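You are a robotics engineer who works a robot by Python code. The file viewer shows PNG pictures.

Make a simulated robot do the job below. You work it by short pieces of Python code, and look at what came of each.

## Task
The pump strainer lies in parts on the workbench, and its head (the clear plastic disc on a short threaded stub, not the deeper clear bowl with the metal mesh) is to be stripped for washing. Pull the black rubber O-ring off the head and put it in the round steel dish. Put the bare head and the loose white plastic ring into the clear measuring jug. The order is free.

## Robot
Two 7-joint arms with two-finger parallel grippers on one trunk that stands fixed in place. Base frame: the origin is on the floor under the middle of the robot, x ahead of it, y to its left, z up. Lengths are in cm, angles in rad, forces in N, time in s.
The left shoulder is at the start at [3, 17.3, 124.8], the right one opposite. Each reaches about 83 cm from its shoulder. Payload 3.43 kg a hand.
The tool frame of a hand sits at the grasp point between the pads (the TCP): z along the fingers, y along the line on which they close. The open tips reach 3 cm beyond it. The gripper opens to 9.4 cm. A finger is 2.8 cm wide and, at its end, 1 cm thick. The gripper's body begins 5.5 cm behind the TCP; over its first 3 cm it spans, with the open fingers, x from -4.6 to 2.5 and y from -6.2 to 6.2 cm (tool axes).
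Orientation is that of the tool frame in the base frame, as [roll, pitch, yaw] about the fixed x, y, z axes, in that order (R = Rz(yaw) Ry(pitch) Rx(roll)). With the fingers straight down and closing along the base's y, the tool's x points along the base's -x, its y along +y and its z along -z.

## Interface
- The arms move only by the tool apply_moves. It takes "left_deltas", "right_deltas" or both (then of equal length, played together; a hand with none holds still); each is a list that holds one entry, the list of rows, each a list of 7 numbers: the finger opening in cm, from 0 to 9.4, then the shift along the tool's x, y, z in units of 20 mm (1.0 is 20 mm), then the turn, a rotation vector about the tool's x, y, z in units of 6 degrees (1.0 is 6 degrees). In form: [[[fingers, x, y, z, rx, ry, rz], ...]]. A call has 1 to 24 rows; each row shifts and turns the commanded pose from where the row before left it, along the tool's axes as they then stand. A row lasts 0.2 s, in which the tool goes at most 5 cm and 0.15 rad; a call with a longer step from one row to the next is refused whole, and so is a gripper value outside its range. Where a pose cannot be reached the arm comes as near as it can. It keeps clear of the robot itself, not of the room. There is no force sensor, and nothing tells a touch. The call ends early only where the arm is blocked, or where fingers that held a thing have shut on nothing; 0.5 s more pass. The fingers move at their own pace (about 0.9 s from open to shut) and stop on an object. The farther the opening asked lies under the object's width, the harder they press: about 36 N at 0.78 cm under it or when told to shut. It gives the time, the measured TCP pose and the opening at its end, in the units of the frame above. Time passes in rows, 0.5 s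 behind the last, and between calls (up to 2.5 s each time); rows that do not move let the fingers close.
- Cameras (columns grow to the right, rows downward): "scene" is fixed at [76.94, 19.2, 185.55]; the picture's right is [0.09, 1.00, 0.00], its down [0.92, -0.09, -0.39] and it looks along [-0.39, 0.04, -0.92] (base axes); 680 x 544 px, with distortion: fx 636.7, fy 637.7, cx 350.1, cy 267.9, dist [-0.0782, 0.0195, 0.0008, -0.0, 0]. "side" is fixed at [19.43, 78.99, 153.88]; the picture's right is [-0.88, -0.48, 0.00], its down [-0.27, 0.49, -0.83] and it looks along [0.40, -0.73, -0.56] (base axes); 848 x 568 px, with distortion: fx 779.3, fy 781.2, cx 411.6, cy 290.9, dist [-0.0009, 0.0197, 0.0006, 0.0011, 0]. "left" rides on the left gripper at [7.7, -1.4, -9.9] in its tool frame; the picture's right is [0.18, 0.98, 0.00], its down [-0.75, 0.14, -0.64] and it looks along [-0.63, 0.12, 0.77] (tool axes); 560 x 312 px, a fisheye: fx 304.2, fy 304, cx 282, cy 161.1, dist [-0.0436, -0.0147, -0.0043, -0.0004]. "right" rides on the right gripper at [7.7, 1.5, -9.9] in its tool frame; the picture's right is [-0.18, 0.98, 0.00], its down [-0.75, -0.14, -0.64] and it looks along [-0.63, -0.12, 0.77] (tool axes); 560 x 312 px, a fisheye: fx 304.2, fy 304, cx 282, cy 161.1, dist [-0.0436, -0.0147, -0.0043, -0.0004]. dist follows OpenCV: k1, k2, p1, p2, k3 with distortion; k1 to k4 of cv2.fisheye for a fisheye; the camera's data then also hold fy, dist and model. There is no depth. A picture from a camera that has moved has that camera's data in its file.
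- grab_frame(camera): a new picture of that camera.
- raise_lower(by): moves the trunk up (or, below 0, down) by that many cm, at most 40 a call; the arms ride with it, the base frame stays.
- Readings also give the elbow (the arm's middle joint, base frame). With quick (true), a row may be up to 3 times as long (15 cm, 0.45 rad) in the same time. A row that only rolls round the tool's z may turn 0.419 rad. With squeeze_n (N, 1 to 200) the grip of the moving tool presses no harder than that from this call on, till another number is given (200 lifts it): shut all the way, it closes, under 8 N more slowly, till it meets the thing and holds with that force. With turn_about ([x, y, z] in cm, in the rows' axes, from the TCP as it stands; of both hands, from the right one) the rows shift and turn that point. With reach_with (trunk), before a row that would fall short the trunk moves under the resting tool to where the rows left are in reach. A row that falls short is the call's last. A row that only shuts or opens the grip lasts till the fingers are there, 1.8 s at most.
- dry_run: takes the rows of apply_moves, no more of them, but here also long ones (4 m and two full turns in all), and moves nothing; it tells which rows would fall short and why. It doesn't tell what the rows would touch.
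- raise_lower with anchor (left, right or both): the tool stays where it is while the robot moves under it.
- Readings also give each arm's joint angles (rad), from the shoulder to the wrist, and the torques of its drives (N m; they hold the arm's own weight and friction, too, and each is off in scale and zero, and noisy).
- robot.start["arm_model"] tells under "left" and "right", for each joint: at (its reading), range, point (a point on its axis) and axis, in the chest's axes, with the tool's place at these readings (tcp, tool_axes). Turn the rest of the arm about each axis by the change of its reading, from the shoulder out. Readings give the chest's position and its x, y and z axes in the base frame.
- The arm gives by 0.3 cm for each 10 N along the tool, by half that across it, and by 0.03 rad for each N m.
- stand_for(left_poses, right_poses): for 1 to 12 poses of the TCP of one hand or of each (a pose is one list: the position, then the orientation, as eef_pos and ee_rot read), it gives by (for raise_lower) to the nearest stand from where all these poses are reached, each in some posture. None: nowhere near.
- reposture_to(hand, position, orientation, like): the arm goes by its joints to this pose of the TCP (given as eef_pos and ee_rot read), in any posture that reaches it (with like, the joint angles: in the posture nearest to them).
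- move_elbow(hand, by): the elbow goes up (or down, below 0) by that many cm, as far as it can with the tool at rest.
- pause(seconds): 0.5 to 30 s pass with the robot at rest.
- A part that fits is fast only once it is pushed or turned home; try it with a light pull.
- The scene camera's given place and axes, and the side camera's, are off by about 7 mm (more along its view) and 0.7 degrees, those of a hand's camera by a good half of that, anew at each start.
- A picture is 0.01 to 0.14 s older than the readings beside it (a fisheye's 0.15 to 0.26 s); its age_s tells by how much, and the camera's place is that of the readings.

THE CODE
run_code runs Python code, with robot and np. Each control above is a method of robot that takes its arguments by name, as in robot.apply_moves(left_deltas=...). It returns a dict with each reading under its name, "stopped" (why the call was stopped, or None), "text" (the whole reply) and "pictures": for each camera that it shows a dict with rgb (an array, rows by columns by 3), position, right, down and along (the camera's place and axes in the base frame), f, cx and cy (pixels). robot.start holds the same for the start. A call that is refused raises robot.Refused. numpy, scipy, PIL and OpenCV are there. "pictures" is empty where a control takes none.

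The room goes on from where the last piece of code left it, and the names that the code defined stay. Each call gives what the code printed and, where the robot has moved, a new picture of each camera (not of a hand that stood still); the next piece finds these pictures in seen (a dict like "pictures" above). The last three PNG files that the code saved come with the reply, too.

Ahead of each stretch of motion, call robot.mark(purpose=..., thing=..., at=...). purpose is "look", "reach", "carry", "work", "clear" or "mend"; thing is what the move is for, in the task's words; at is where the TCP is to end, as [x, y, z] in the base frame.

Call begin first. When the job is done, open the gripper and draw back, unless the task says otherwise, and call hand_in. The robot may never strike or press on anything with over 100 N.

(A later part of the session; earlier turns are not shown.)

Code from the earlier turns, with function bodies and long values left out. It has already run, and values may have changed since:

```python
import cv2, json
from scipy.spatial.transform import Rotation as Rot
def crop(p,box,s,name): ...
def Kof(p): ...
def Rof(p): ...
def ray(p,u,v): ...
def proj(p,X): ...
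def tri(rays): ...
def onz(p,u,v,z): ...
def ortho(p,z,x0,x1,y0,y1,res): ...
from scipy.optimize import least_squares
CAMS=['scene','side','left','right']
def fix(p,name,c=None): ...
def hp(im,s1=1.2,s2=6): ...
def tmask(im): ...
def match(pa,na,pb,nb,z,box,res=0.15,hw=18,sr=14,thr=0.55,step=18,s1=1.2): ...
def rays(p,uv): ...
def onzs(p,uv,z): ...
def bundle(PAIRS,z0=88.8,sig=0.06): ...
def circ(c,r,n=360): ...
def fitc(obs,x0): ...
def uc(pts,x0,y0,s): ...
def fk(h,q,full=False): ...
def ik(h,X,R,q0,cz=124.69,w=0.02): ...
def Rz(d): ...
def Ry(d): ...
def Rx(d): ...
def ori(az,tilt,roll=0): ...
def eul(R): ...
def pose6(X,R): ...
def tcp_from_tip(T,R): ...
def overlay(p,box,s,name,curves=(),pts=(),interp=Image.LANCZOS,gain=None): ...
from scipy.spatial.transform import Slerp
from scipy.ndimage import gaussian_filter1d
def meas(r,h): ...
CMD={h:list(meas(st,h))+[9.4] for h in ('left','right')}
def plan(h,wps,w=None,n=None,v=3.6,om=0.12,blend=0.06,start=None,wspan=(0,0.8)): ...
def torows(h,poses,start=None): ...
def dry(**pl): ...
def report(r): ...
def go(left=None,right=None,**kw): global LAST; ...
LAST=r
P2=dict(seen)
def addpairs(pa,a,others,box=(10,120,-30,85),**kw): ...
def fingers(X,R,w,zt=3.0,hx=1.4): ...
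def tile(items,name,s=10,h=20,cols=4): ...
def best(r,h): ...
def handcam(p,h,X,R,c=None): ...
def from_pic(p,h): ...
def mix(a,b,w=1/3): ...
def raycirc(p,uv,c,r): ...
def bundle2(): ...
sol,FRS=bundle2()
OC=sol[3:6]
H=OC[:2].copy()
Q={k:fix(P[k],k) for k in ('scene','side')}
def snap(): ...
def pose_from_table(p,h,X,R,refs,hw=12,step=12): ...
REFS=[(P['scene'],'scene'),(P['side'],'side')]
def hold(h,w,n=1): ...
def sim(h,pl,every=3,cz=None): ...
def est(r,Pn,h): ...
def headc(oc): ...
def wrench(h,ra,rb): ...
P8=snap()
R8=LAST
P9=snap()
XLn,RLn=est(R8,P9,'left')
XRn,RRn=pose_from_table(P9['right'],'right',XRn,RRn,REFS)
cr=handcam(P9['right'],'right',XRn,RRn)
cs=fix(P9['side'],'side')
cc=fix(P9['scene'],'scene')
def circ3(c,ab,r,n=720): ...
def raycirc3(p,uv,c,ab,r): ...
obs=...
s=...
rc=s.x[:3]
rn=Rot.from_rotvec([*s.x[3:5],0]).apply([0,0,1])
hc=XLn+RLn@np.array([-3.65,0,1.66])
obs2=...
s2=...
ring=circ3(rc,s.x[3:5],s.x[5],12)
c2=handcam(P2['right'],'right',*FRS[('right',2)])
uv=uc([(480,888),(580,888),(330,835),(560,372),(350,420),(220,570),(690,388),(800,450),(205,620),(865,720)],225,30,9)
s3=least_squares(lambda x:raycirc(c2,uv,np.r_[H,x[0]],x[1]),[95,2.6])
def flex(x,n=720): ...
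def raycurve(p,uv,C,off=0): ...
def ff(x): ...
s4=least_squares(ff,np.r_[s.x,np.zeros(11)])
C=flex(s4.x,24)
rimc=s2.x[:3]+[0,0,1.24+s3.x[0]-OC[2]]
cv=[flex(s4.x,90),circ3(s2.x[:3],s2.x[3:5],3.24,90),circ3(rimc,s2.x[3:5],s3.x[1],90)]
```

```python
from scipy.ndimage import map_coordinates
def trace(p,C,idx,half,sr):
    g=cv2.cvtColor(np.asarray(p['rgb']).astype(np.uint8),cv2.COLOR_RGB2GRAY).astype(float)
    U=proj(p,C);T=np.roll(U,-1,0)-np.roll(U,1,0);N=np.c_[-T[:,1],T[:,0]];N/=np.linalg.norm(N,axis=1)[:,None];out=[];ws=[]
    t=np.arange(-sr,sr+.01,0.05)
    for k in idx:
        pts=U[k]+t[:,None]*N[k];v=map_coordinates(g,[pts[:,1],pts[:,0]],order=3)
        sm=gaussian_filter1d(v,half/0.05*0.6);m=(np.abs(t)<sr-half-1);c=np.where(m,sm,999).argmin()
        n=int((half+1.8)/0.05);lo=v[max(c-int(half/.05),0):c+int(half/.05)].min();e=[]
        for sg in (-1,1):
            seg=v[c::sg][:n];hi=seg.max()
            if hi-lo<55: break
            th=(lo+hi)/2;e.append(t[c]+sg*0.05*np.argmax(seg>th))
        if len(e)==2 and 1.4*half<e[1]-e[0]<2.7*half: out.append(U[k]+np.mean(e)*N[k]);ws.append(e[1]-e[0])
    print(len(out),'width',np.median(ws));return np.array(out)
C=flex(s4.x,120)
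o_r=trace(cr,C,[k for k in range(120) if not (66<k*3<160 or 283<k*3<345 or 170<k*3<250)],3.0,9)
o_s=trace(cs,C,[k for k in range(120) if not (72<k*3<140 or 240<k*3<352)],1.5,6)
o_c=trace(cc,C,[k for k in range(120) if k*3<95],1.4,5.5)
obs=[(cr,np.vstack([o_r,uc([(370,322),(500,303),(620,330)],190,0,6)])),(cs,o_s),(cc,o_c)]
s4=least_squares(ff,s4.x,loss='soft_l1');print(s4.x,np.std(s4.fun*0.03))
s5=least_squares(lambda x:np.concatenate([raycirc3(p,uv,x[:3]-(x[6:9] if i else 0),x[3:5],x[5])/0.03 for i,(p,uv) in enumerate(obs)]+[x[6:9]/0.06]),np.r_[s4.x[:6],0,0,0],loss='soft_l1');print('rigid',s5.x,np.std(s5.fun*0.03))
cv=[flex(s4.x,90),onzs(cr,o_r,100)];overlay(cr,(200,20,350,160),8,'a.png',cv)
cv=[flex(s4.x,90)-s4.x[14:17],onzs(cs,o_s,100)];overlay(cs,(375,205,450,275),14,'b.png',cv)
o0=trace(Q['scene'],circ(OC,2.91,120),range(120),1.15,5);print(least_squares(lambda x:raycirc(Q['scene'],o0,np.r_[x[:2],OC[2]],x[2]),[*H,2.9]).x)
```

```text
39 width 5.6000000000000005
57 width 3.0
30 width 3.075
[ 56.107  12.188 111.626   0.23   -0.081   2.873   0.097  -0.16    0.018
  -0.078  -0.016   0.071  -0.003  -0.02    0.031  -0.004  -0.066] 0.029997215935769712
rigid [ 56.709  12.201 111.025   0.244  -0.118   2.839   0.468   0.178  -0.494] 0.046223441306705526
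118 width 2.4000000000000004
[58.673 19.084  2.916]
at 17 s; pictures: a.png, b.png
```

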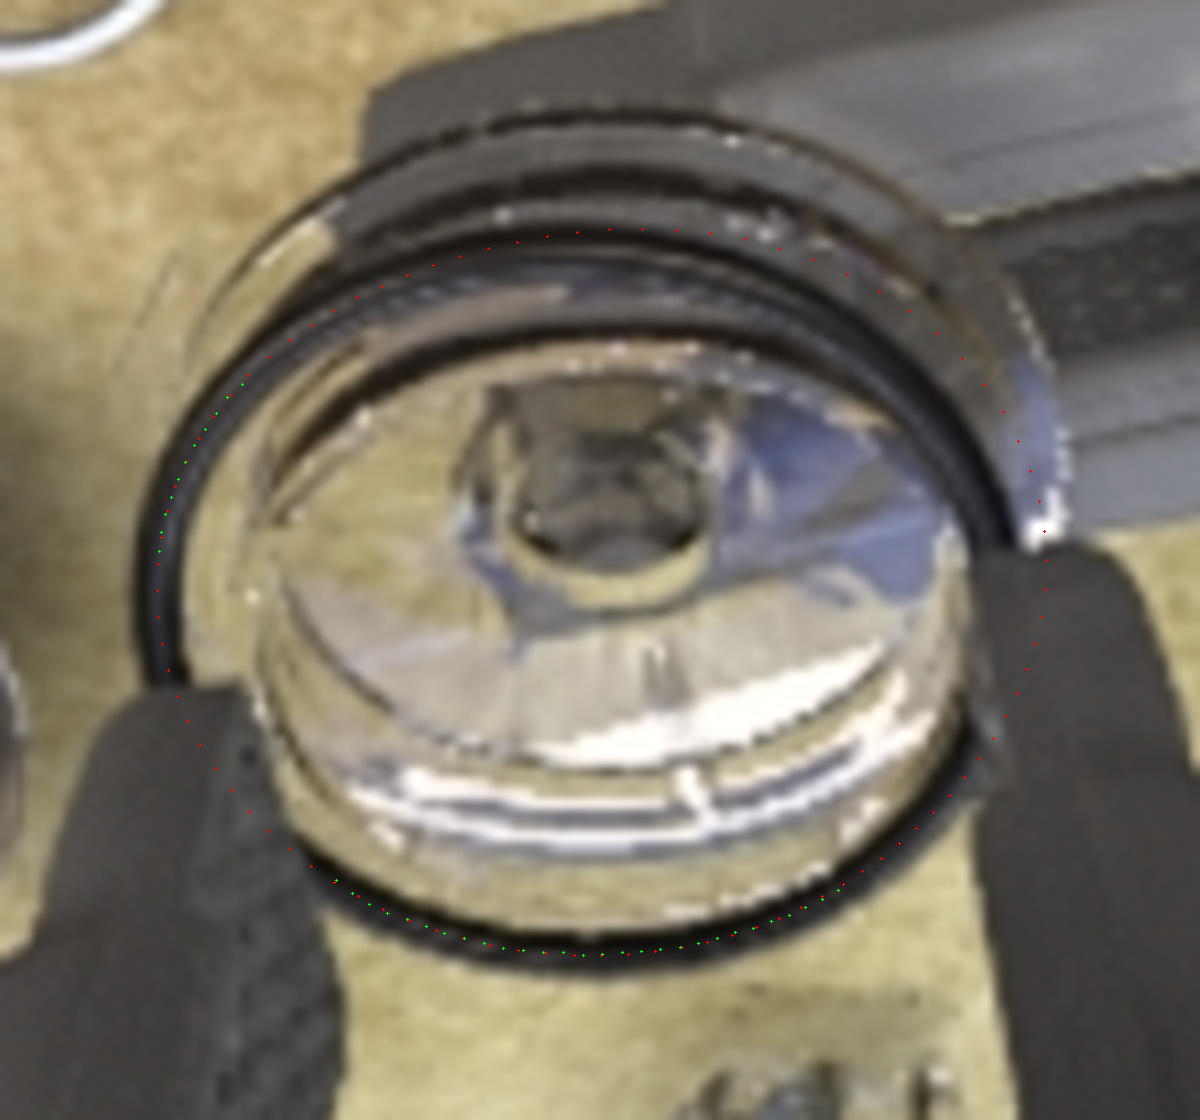

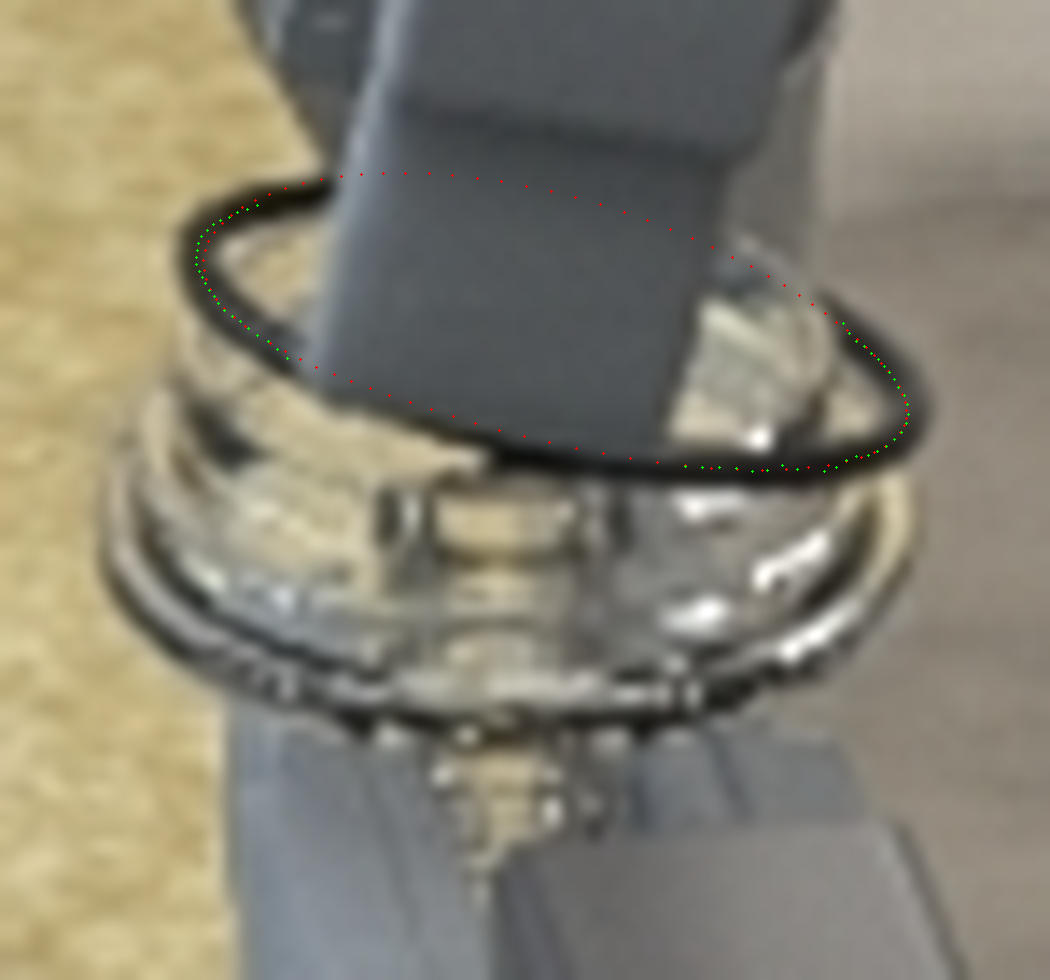

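```python
man=uc([(181,610),(180,540),(370,322),(500,303),(620,330),(720,400),(780,470),(803,520),(710,772),(770,705)],190,0,6)
obs=[(cr,np.vstack([o_r[::2],man,man])),(cs,o_s[::2]),(cc,o_c[::2])]
s4=least_squares(ff,s4.x,loss='soft_l1');print(s4.x,np.std(s4.fun*0.03))
C=flex(s4.x,72)
for i in range(6,22,2): p=C[i];print(i*5,p,'r',round(np.linalg.norm((p-s2.x[:3])[:2]),2),'above rim',round(p[2]-rimc[2],2))
k=13;chord=C[k+6]-C[k-6];az=np.degrees(np.arctan2(chord[1],chord[0]))-90;print('az',az,'chord',chord,'rim z',rimc)
pc=(C[k]+(C[k+6]+C[k-6])/2)/2;print('pinch centre',pc)
RP=ori(az,13,90);print(RP, 'turn',np.degrees(Rot.from_matrix(RRn.T@RP).as_rotvec()))
tipP=pc+RP[:,2]*(pc[2]-(rimc[2]+0.15))/abs(RP[2,2]);XPn=tcp_from_tip(tipP,RP);print(tipP,XPn)
CMD['right']=[XRn,RRn,4.43]
Rmid=Slerp([0,1],Rot.from_matrix([RRn,RP]))
pl=plan('right',[(XRn+[0,0,0.9],Rmid(0.08).as_matrix()),(XPn-1.7*RP[:,2],RP),(XPn,RP)],w=2.0,v=0.55,om=0.115,blend=0.04,wspan=(0.12,1))
for x,r_,w in pl: print((x+3*r_[:,2]).round(2),w,round(min(f[:,2].min() for f in fingers(x,r_,w)),2))
sim('right',pl);d=dry(right=pl)
```

```text
[ 56.491  12.19  111.314   0.23   -0.103   2.845   0.045  -0.066  -0.029
  -0.087   0.002   0.024  -0.007  -0.016   0.352   0.072  -0.318] 0.03488034408075495
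30 [ 58.928  13.566 111.785] r 2.78 above rim 0.13
40 [ 58.62   13.946 111.847] r 2.68 above rim 0.19
50 [ 58.254  14.264 111.902] r 2.58 above rim 0.24
60 [ 57.843  14.517 111.948] r 2.49 above rim 0.29
70 [ 57.4    14.704 111.98 ] r 2.43 above rim 0.32
80 [ 56.934  14.826 111.995] r 2.38 above rim 0.34
90 [ 56.454  14.883 111.989] r 2.37 above rim 0.33
100 [ 55.968  14.87  111.958] r 2.39 above rim 0.3
az 66.42124521711162 chord [-2.571  1.122  0.16 ] rim z [ 56.36   12.512 111.658]
pinch centre [ 57.561  14.471 111.931]
[[-0.917  0.39   0.09 ]
 [ 0.4    0.893  0.206]
 [-0.     0.225 -0.974]] turn [-5.729  5.048 57.386]
[ 57.572  14.497 111.808] [ 57.302  13.879 114.731]
[ 56.63  12.72 112.73] 4.43 112.42
[ 56.62  12.73 113.09] 4.43 112.75
[ 56.64  12.79 113.44] 2.0 113.09
[ 56.72  12.94 113.49] 2.0 113.09
[ 56.81  13.1  113.48] 2.0 113.04
[ 56.91  13.28 113.47] 2.0 113.01
[ 57.01  13.45 113.47] 2.0 112.99
[ 57.11  13.63 113.46] 2.0 112.98
[ 57.21  13.81 113.46] 2.0 112.98
[ 57.32  13.99 113.46] 2.0 112.99
[ 57.42  14.16 113.3 ] 2.0 112.85
[ 57.48  14.28 112.83] 2.0 112.38
[ 57.53  14.39 112.29] 2.0 111.84
[ 57.56  14.47 111.93] 2.0 111.48
[ 57.57  14.5  111.81] 2.0 111.36
0 0.0 [-0.7   1.04 -0.32  0.77 -0.02  1.3  -0.05] tcp [ 56.1  12.4 115.7] elb [ 26.3  -4.8 133.6] wr [ 52.4   9.9 135.7] cam [ 47.2   8.4 123.7]
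3 0.0 [-0.69  1.09 -0.34  0.66  0.03  1.39  0.14] tcp [ 56.3  12.5 116.4] elb [ 27.   -4.4 132.4] wr [ 53.1   9.8 136.5] cam [ 47.1  10.  124.8]
6 0.0 [-0.66  1.16 -0.36  0.5   0.1   1.49  0.46] tcp [ 56.6  13.  116.4] elb [ 28.3  -3.9 130.1] wr [ 54.2   9.7 136.5] cam [ 47.8  12.8 125.4]
9 0.0 [-0.61  1.26 -0.36  0.29  0.16  1.6   0.8 ] tcp [ 57.   13.4 116.4] elb [ 29.8  -3.6 126.9] wr [ 55.1   9.4 136.4] cam [ 49.2  15.3 126.1]
12 0.0 [-0.61  1.25 -0.37  0.35  0.18  1.55  0.89] tcp [ 57.3  13.8 115.2] elb [ 29.7  -3.6 127.3] wr [ 55.4   9.5 135.2] cam [ 49.9  16.1 125.2]
14 0.0 [-0.62  1.25 -0.37  0.39  0.18  1.52  0.88] tcp [ 57.3  13.9 114.7] elb [ 29.5  -3.6 127.5] wr [ 55.5   9.6 134.7] cam [ 49.9  16.2 124.7]
every row is in reach
at 17 s; pictures: scene, side
```

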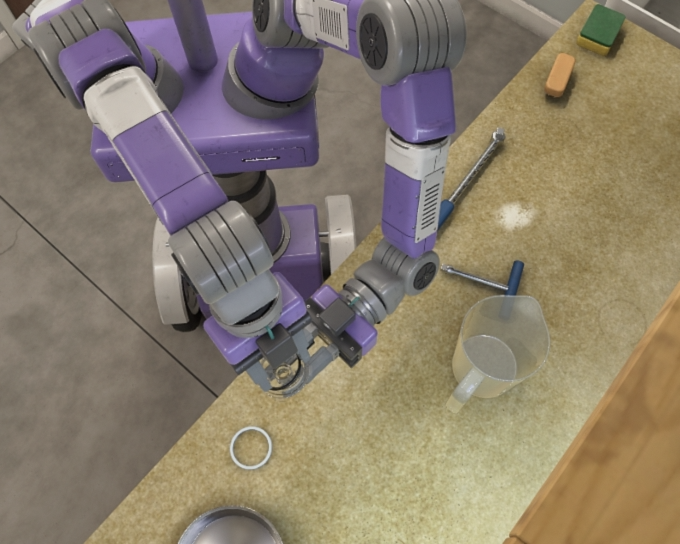

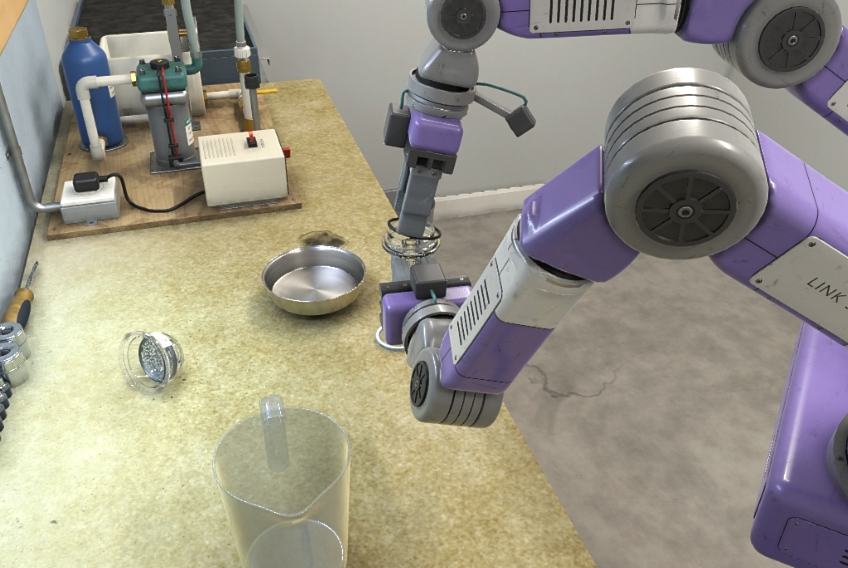

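```python
RP=ori(64,16,90)
tipP=np.array([57.45,14.35,111.85]);XPn=tcp_from_tip(tipP,RP)
Rmid=Slerp([0,1],Rot.from_matrix([RRn,RP]))
pl=plan('right',[(XRn+[0,0,0.9],Rmid(0.08).as_matrix()),(XPn-1.6*RP[:,2],RP)],w=2.0,v=0.55,om=0.115,blend=0.05,wspan=(0.14,1))
sim('right',pl);d=dry(right=pl)
if 'every row' in d['text']:
    robot.mark(purpose='mend',thing='black rubber O-ring, loose on top of the head',at=[float(a) for a in XPn])
    r=go(right=pl,squeeze_n=6)
    P10=snap();R10=LAST
    X10,R10r=pose_from_table(P10['right'],'right',*est(R10,P10,'right'),REFS)
    cr10=handcam(P10['right'],'right',X10,R10r)
    cv=[flex(s4.x,90)-s4.x[14:17],circ3(s2.x[:3],s2.x[3:5],3.24,90),circ3(rimc,s2.x[3:5],s3.x[1],90)]
    overlay(cr10,(165,20,335,160),7,'a.png',cv)
    overlay(fix(P10['side'],'side'),(365,195,450,275),13,'b.png',cv+fingers(X10,R10r,r['right_width'],hx=1.35))
```

```text
0 0.0 [-0.7   1.04 -0.32  0.77 -0.02  1.3  -0.05] tcp [ 56.1  12.4 115.6] elb [ 26.3  -4.8 133.6] wr [ 52.4   9.9 135.7] cam [ 47.2   8.4 123.6]
3 0.0 [-0.69  1.07 -0.33  0.7   0.03  1.36  0.12] tcp [ 56.2  12.5 116.4] elb [ 26.8  -4.6 132.9] wr [ 52.9   9.6 136.5] cam [ 47.    9.7 124.6]
6 0.0 [-0.67  1.1  -0.36  0.64  0.1   1.39  0.41] tcp [ 56.5  12.8 116.4] elb [ 27.4  -4.6 132.1] wr [ 53.7   9.1 136.4] cam [ 47.4  12.1 125.1]
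9 0.0 [-0.66  1.11 -0.38  0.62  0.17  1.39  0.7 ] tcp [ 56.7  13.  116.3] elb [ 27.7  -4.7 131.7] wr [ 54.2   8.5 136.2] cam [ 48.4  14.2 125.8]
12 0.0 [-0.66  1.1  -0.4   0.64  0.22  1.37  0.88] tcp [ 56.9  13.2 116.3] elb [ 27.7  -4.8 131.8] wr [ 54.4   8.1 136. ] cam [ 49.4  15.4 126.2]
every row is in reach
t 21.3 stopped None chest [-0.07, 0.05, 114.88]
left [ 55.47  13.7  107.26] err [ 0.212 -0.078  0.089] [ 0.009 -0.275 -0.134] tip [ 57.393  11.397 107.269] w 1.93
   q [0.206, 0.749, -0.173, 1.902, 1.84, 1.253, -2.843] tau [-5.62, -14.07, 1.98, -3.68, 0.44, 1.24, -0.07] elbow [26.99, 29.93, 132.91]
right [ 56.97  13.12 116.24] err [ 0.076 -0.09  -0.032] [ 0.222  0.019 -0.276] tip [ 57.335  13.873 113.359] w 2.84
   q [-0.656, 1.108, -0.384, 0.625, 0.206, 1.377, 0.892] tau [-5.26, -16.38, 0.34, -6.48, 0.24, -0.24, 0.06] elbow [27.89, -4.99, 131.62]
n 74 dx [-0.037  0.042 -0.06  -0.001 -0.001 -0.   ] med 0.009991772477903282
at 21 s; pictures: scene, right, side, a.png, b.png
```

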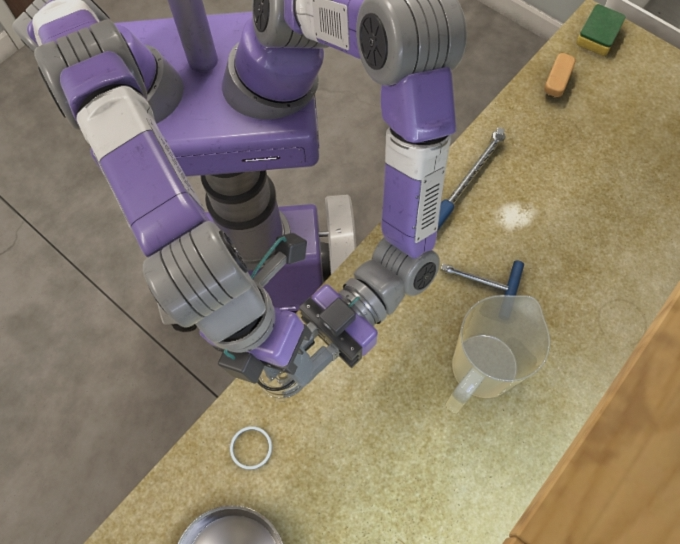

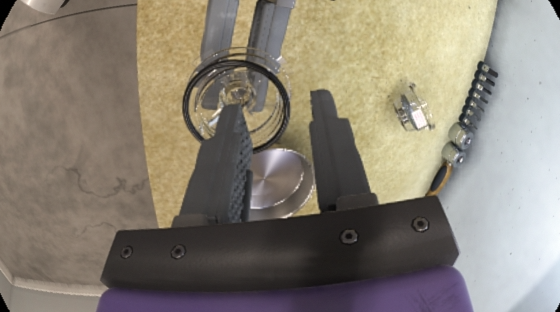

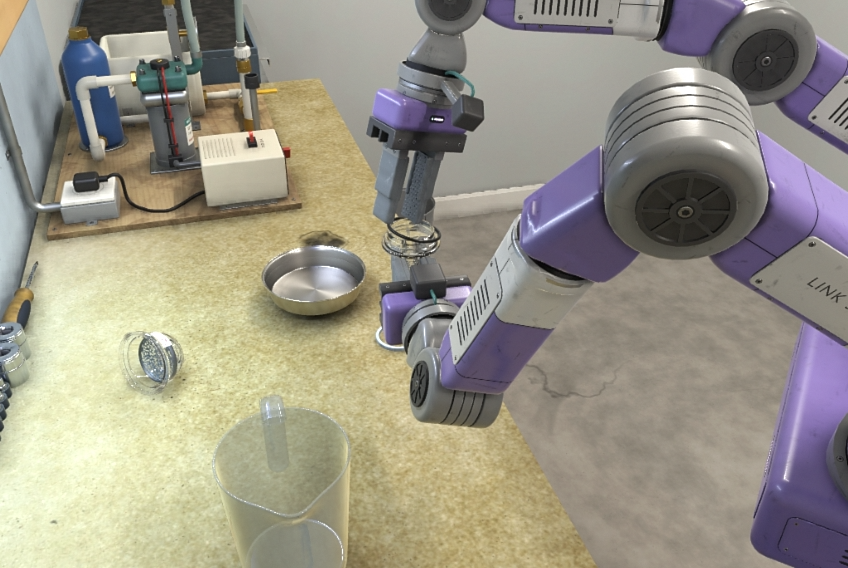

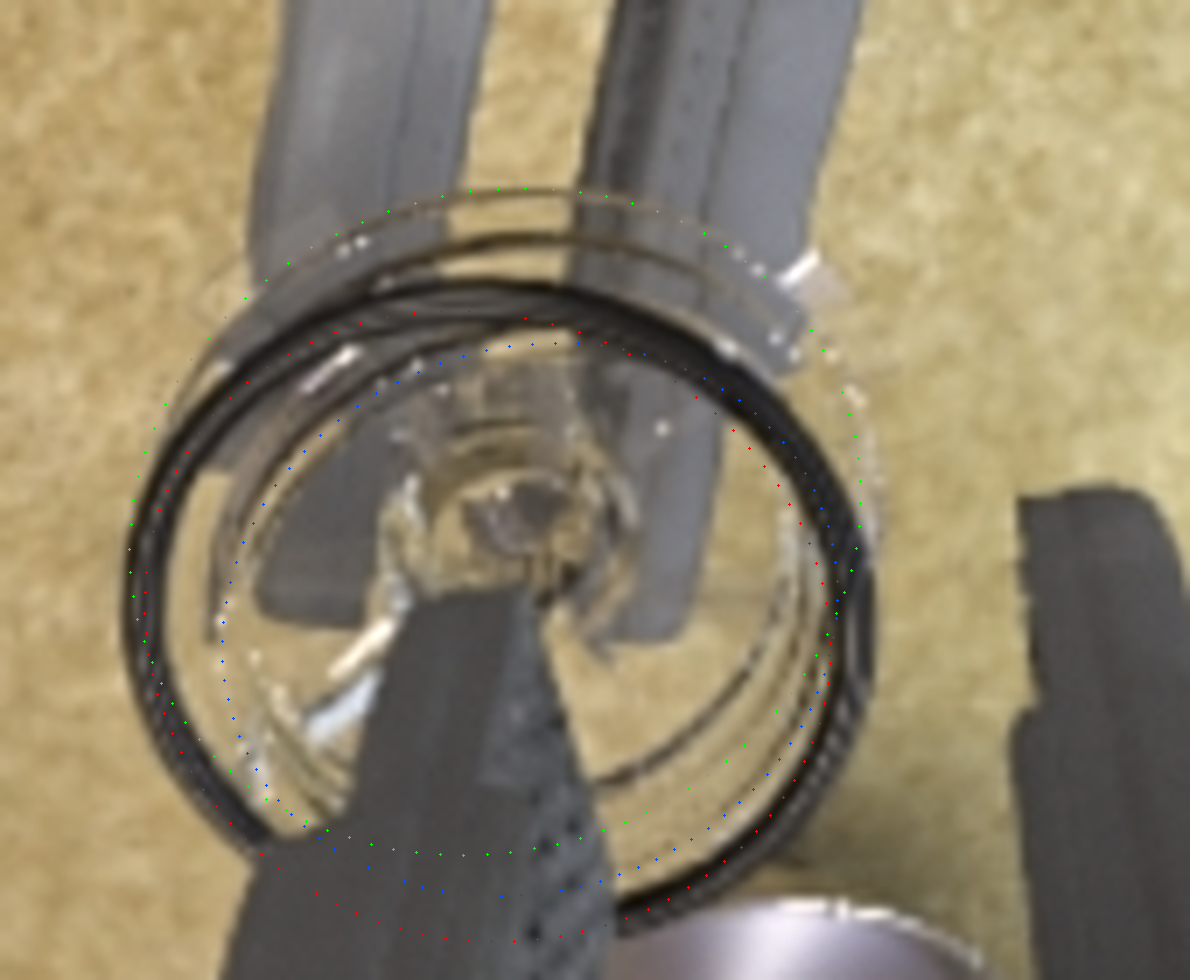

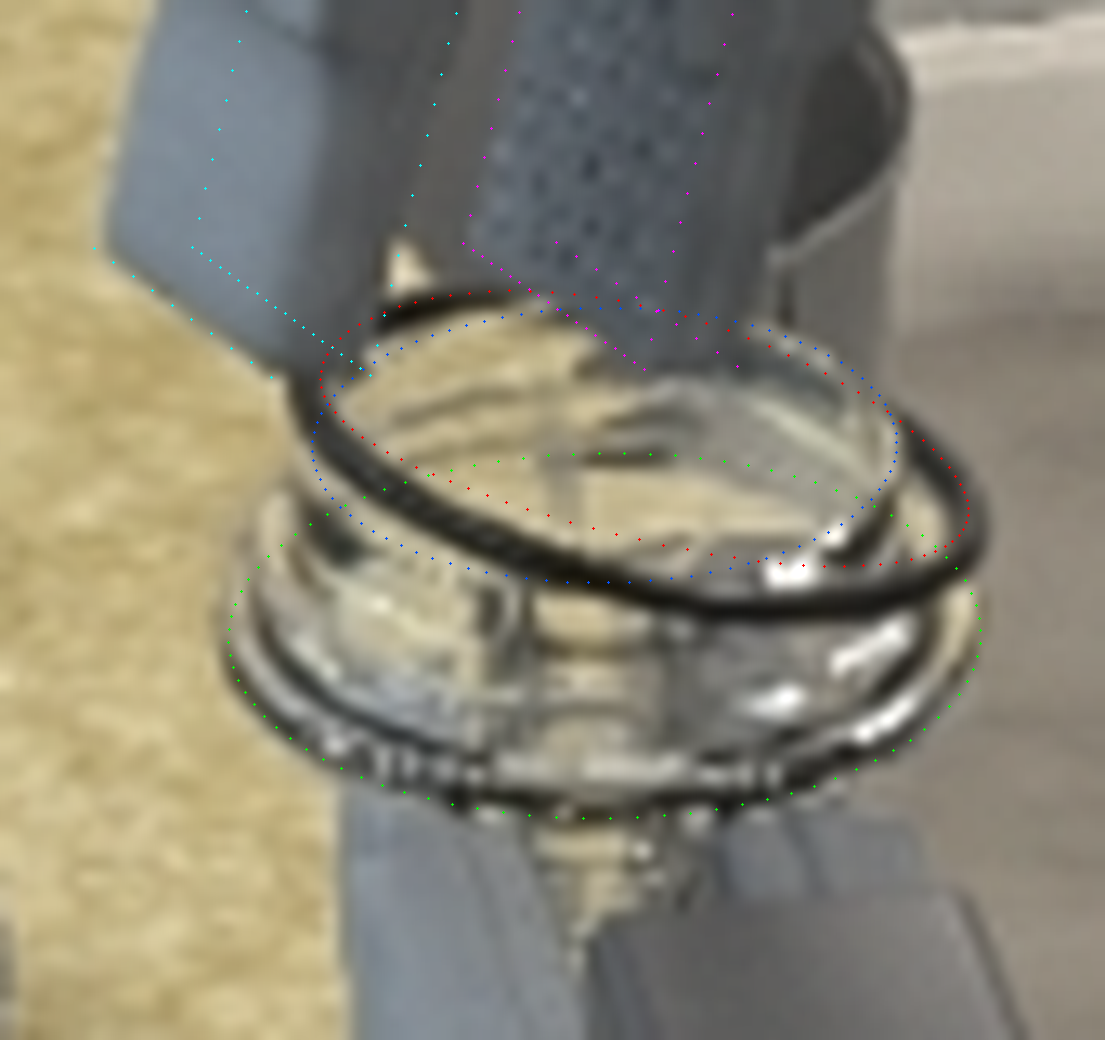

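```python
P10=snap()
cr10=handcam(P10['right'],'right',X10,R10r);cs=fix(P10['side'],'side')
m_r=uc([(145,600),(160,500),(205,415),(280,345),(370,306),(470,296),(580,308),(670,342),(750,400),(815,490),(850,590),(852,680),(820,770),(760,845),(690,895),(630,918),(250,830),(200,775),(160,690)],165,20,7)
m_s=uc([(308,395),(335,445),(400,494),(480,535),(570,570),(680,597),(780,608),(880,598),(945,570),(970,525),(950,470),(915,435),(400,315),(470,300),(520,298)],365,195,13)
obs=[(cr10,m_r),(cs,m_s)]
s5=least_squares(lambda x:np.concatenate([raycirc3(p,uv,x[:3]-(x[6:9] if i else 0),x[3:5],x[5])/0.03 for i,(p,uv) in enumerate(obs)]+[x[6:9]/0.03]),np.r_[s4.x[:6],0,0,0]);print('rigid',s5.x,(s5.fun*0.03).round(2))
s4=least_squares(lambda x:np.r_[ff(x),x[14:17]/0.03],np.r_[s5.x[:6],np.zeros(11)]);print(s4.x,np.std(s4.fun*0.03))
obs3=obs2+[(cr10,uc([(250,295),(340,232),(440,195),(530,187),(620,197),(720,238),(850,390),(880,490)],165,20,7))]
s2=least_squares(lambda x:np.concatenate([raycirc3(p,uv,x[:3],x[3:5],3.24) for p,uv in obs3]+[x[3:5]]),s2.x);print('flange bottom',s2.x,np.std(s2.fun))
rimc=s2.x[:3]+[0,0,1.844]
C=flex(s4.x,72)
for i in range(0,72,3): p=C[i];print(i*5,p,'r',round(np.linalg.norm((p-s2.x[:3])[:2]),2),'above rim',round(p[2]-rimc[2],2),'tool',R10r.T@(p-X10))
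cv=[circ3(s5.x[:3],s5.x[3:5],s5.x[5],90),circ3(s2.x[:3],s2.x[3:5],3.24,90),circ3(rimc,s2.x[3:5],s3.x[1],90)]
overlay(cr10,(165,20,335,160),7,'a.png',cv+fingers(X10,R10r,2.84,hx=1.35))
overlay(cs,(365,195,450,275),13,'b.png',cv)
```

```text
rigid [ 56.191  12.228 111.491   0.201  -0.155   2.904   0.019   0.008   0.002] [ 0.03  0.   -0.03 -0.05 -0.04  0.01  0.02  0.01  0.02  0.05  0.03 -0.01
 -0.02 -0.02 -0.03 -0.02  0.03  0.02  0.04 -0.01 -0.03  0.    0.01  0.
 -0.01 -0.01  0.01  0.01 -0.   -0.03 -0.03  0.06 -0.   -0.03  0.02  0.01
  0.  ]
[ 56.205  12.248 111.532   0.178  -0.135   2.893   0.065  -0.023  -0.047
   0.014  -0.008  -0.011  -0.017   0.011   0.011   0.      0.011] 0.011397864301304505
flange bottom [ 56.377  12.551 109.817   0.029   0.006] 0.035349882606549914
0 [ 59.136  12.224 111.866] r 2.78 above rim 0.21 tool [-2.357 -1.125  4.221]
15 [ 58.999  12.966 112.008] r 2.65 above rim 0.35 tool [-1.906 -0.505  4.254]
30 [ 58.671  13.643 112.123] r 2.54 above rim 0.46 tool [-1.312 -0.03   4.272]
45 [ 58.185  14.214 112.194] r 2.46 above rim 0.53 tool [-0.623  0.275  4.287]
60 [ 57.58   14.651 112.209] r 2.42 above rim 0.55 tool [0.113 0.397 4.308]
75 [ 56.893  14.93  112.164] r 2.43 above rim 0.5 tool [0.853 0.333 4.337]
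90 [ 56.166  15.037 112.067] r 2.49 above rim 0.41 tool [1.552 0.088 4.368]
105 [ 55.439  14.965 111.932] r 2.59 above rim 0.27 tool [ 2.172 -0.321  4.391]
120 [ 54.752  14.715 111.773] r 2.71 above rim 0.11 tool [ 2.676 -0.872  4.397]
135 [ 54.149  14.296 111.601] r 2.83 above rim -0.06 tool [ 3.032 -1.538  4.384]
150 [ 53.672  13.727 111.426] r 2.95 above rim -0.23 tool [ 3.207 -2.279  4.352]
165 [ 53.367  13.041 111.256] r 3.05 above rim -0.4 tool [ 3.177 -3.047  4.306]
180 [ 53.269  12.289 111.105] r 3.12 above rim -0.56 tool [ 2.931 -3.778  4.252]
195 [ 53.393  11.536 110.986] r 3.15 above rim -0.67 tool [ 2.487 -4.407  4.193]
210 [ 53.722  10.847 110.914] r 3.15 above rim -0.75 tool [ 1.886 -4.88   4.13 ]
225 [ 54.217  10.275 110.896] r 3.14 above rim -0.76 tool [ 1.189 -5.167  4.065]
240 [ 54.828   9.848 110.927] r 3.12 above rim -0.73 tool [ 0.452 -5.266  4.003]
255 [ 55.51    9.576 110.997] r 3.1 above rim -0.66 tool [-0.28  -5.19   3.951]
270 [ 56.231   9.465 111.091] r 3.09 above rim -0.57 tool [-0.975 -4.953  3.922]
285 [ 56.96    9.524 111.197] r 3.08 above rim -0.46 tool [-1.603 -4.563  3.923]
300 [ 57.662   9.763 111.312] r 3.07 above rim -0.35 tool [-2.126 -4.026  3.959]
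315 [ 58.284  10.186 111.435] r 3.04 above rim -0.23 tool [-2.496 -3.363  4.022]
330 [ 58.766  10.771 111.57 ] r 2.98 above rim -0.09 tool [-2.669 -2.617  4.098]
345 [ 59.058  11.471 111.716] r 2.89 above rim 0.05 tool [-2.621 -1.849  4.168]
at 22 s; pictures: a.png, b.png
```

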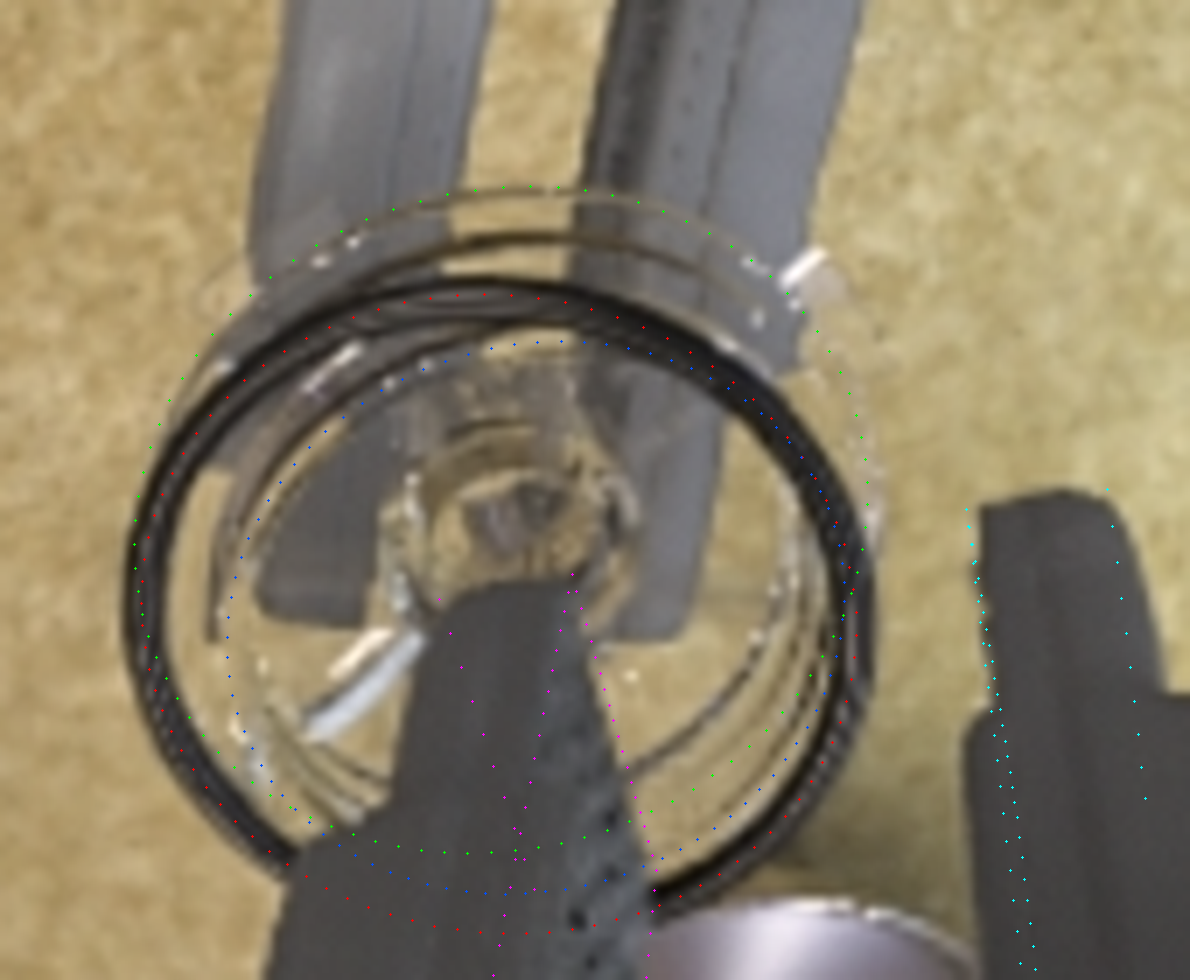

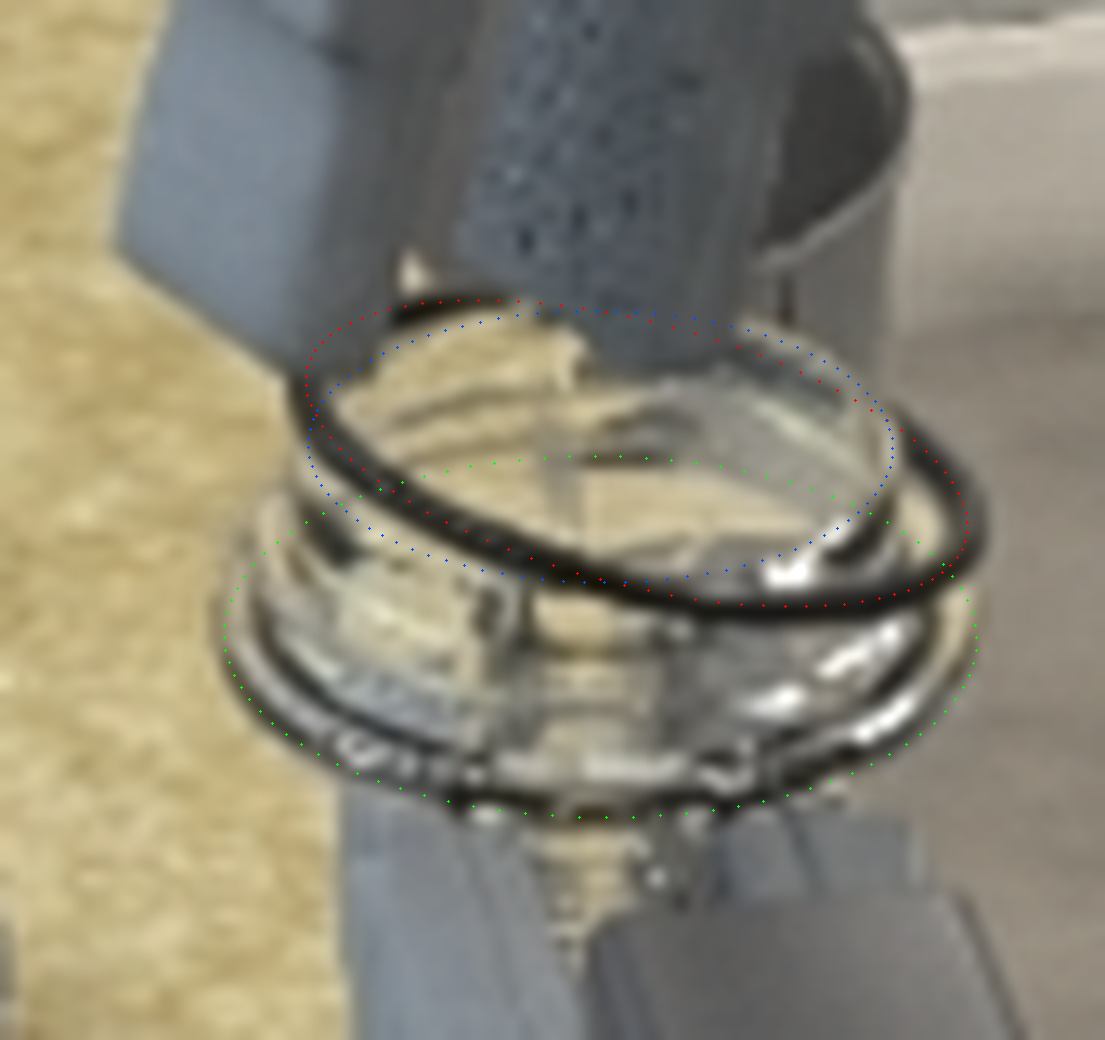

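```python
CMD['right']=[X10,R10r,2.0]
XPn=X10+R10r@np.array([0.05,0.2,1.70])
robot.mark(purpose='mend',thing='black rubber O-ring, loose on top of the head',at=[float(a) for a in XPn])
pl=plan('right',[(XPn,R10r)],n=5)
r=go(right=pl)
P11=snap();R11=LAST
X11,R11r=pose_from_table(P11['right'],'right',*est(R11,P11,'right'),REFS)
for i in (6,12,18): print(R11r.T@(C[i]-X11))
print('tip above rim',(X11+3*R11r[:,2])[2]-rimc[2],wrench('left',R10,R11))
overlay(handcam(P11['right'],'right',X11,R11r),(155,30,335,180),7,'a.png',cv+fingers(X11,R11r,r['right_width'],hx=1.35))
overlay(fix(P11['side'],'side'),(365,195,450,275),13,'b.png',cv+fingers(X11,R11r,r['right_width'],hx=1.35))
```

```text
t 22.9 stopped None chest [-0.05, 0.06, 114.88]
left [ 55.49  13.72 107.25] err [ 0.232 -0.058  0.079] [ 0.001 -0.103 -0.077] tip [ 57.415  11.419 107.253] w 1.93
   q [0.206, 0.749, -0.173, 1.902, 1.84, 1.253, -2.843] tau [-5.74, -13.9, 1.88, -3.65, 0.39, 1.24, -0.02] elbow [26.99, 29.93, 132.91]
right [ 57.17  13.8  114.63] err [-0.064 -0.001 -0.029] [0.012 0.053 0.011] tip [ 57.534  14.55  111.748] w 1.97
   q [-0.656, 1.124, -0.38, 0.651, 0.206, 1.337, 0.892] tau [-6.18, -17.21, 0.28, -6.18, 0.23, -0.4, -0.04] elbow [28.15, -4.58, 131.1]
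n 93 dx [-0.022 -0.001  0.17  -0.    -0.001 -0.   ] med 0.01088594977780133
[-1.429 -0.162  2.749]
[-0.004  0.265  2.786]
[ 1.435 -0.043  2.847]
tip above rim 0.2689425701495054 [-0.303 -0.038  0.224 -0.001 -0.045  0.136]
at 23 s; pictures: scene, right, side, a.png, b.png
```

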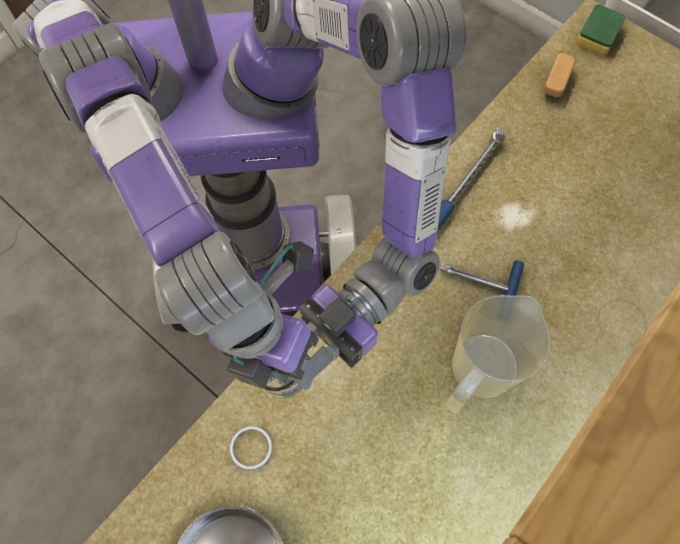

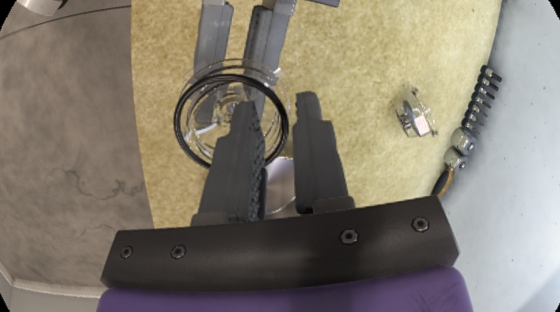

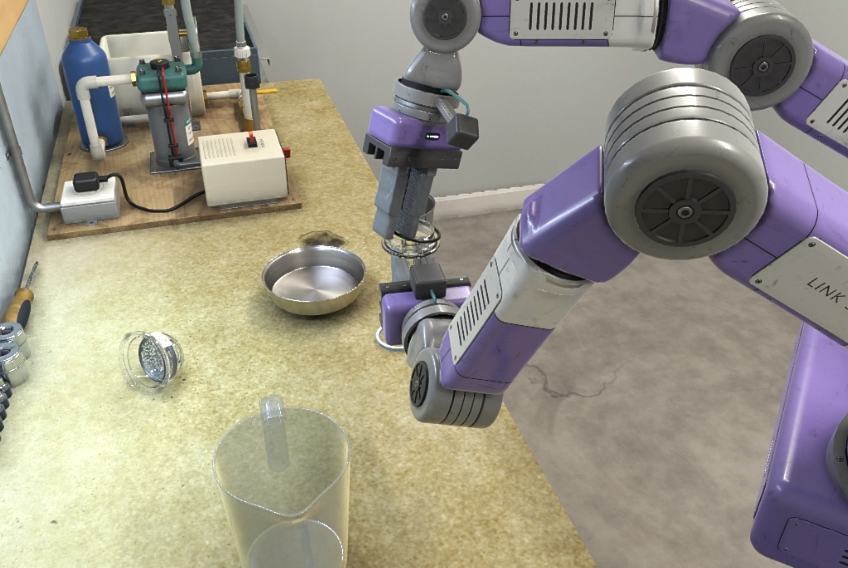

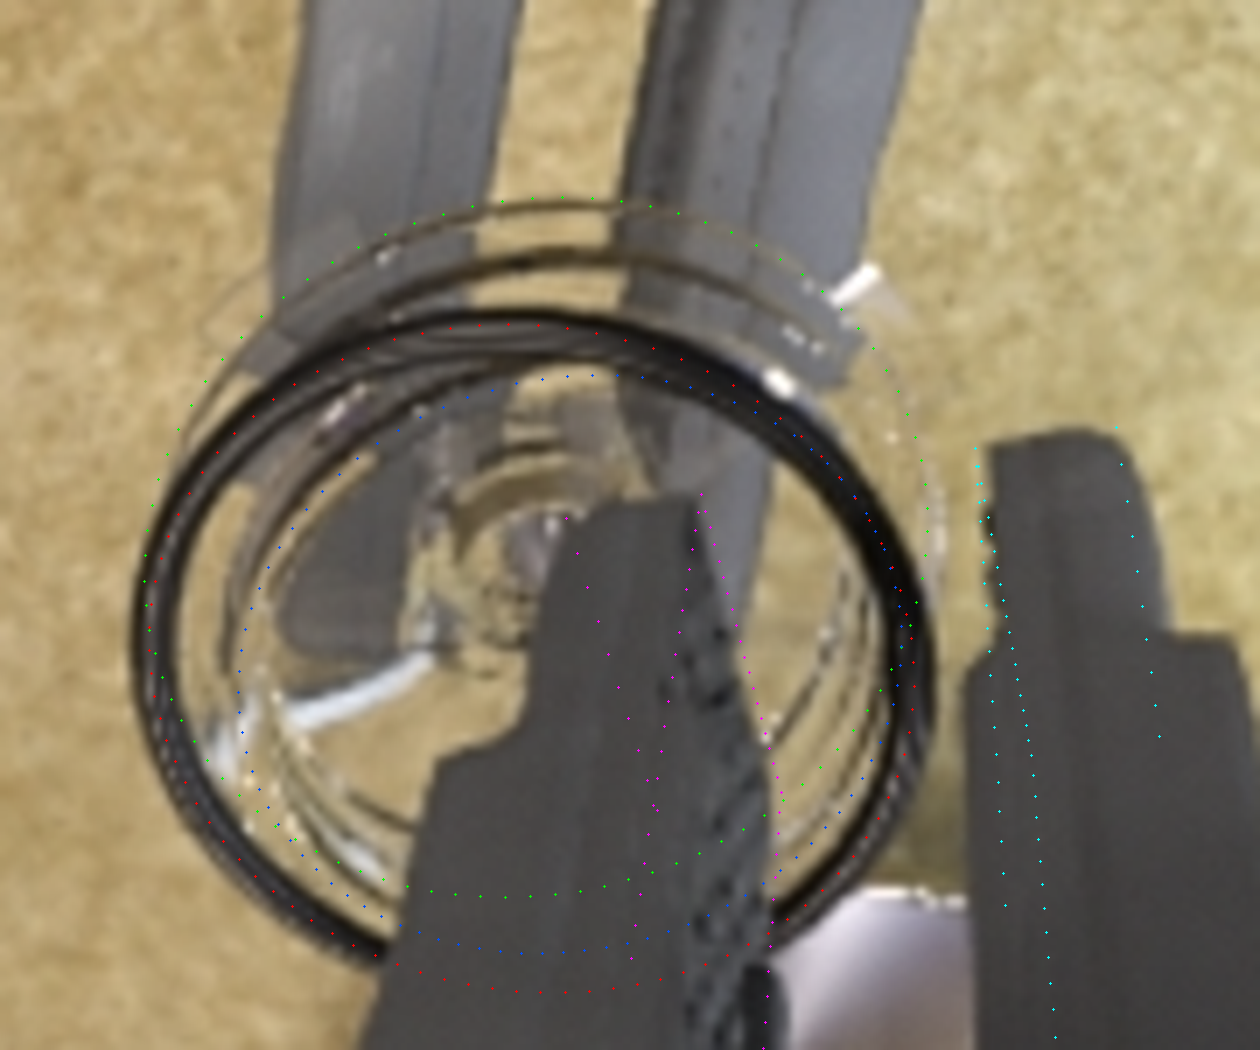

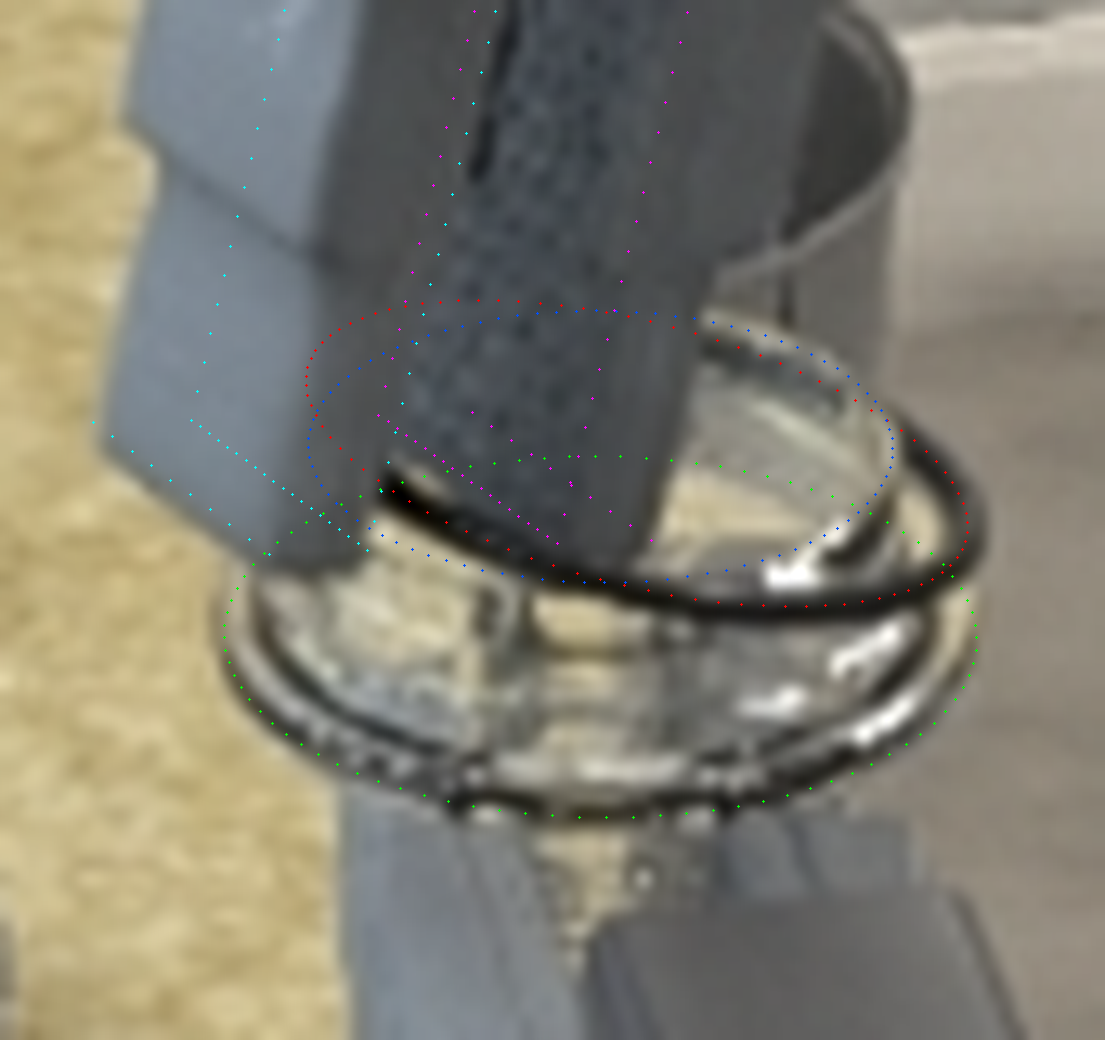

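```python
r=go(right=hold('right',0.0,6),squeeze_n=7)
g=robot.grab_frame(camera='right')
P12=snap();R12=LAST
print(wrench('left',R10,R12))
overlay(P12['right'],(155,30,335,180),7,'a.png')
overlay(P12['side'],(365,195,450,275),13,'b.png')
```

```text
t 25.0 stopped None chest [-0.06, 0.05, 114.88]
left [ 55.49  13.74 107.26] err [ 0.232 -0.038  0.089] [-0.08  -0.139  0.038] tip [ 57.42   11.443 107.268] w 1.93
   q [0.206, 0.749, -0.173, 1.902, 1.84, 1.253, -2.843] tau [-6.63, -13.37, 2.74, -3.21, 0.04, 1.31, -0.14] elbow [26.99, 29.93, 132.91]
right [ 57.16  13.77 114.63] err [-0.074 -0.031 -0.029] [-0.168  0.077 -0.046] tip [ 57.523  14.511 111.746] w 0.61
   q [-0.656, 1.126, -0.38, 0.649, 0.206, 1.339, 0.892] tau [-6.36, -17.0, 0.63, -6.64, 0.45, -0.62, 0.0] elbow [28.15, -4.58, 131.1]
[0.361 2.104 0.731 0.047 0.13  0.026]
at 25 s; pictures: scene, right, left, side, a.png, b.png
```

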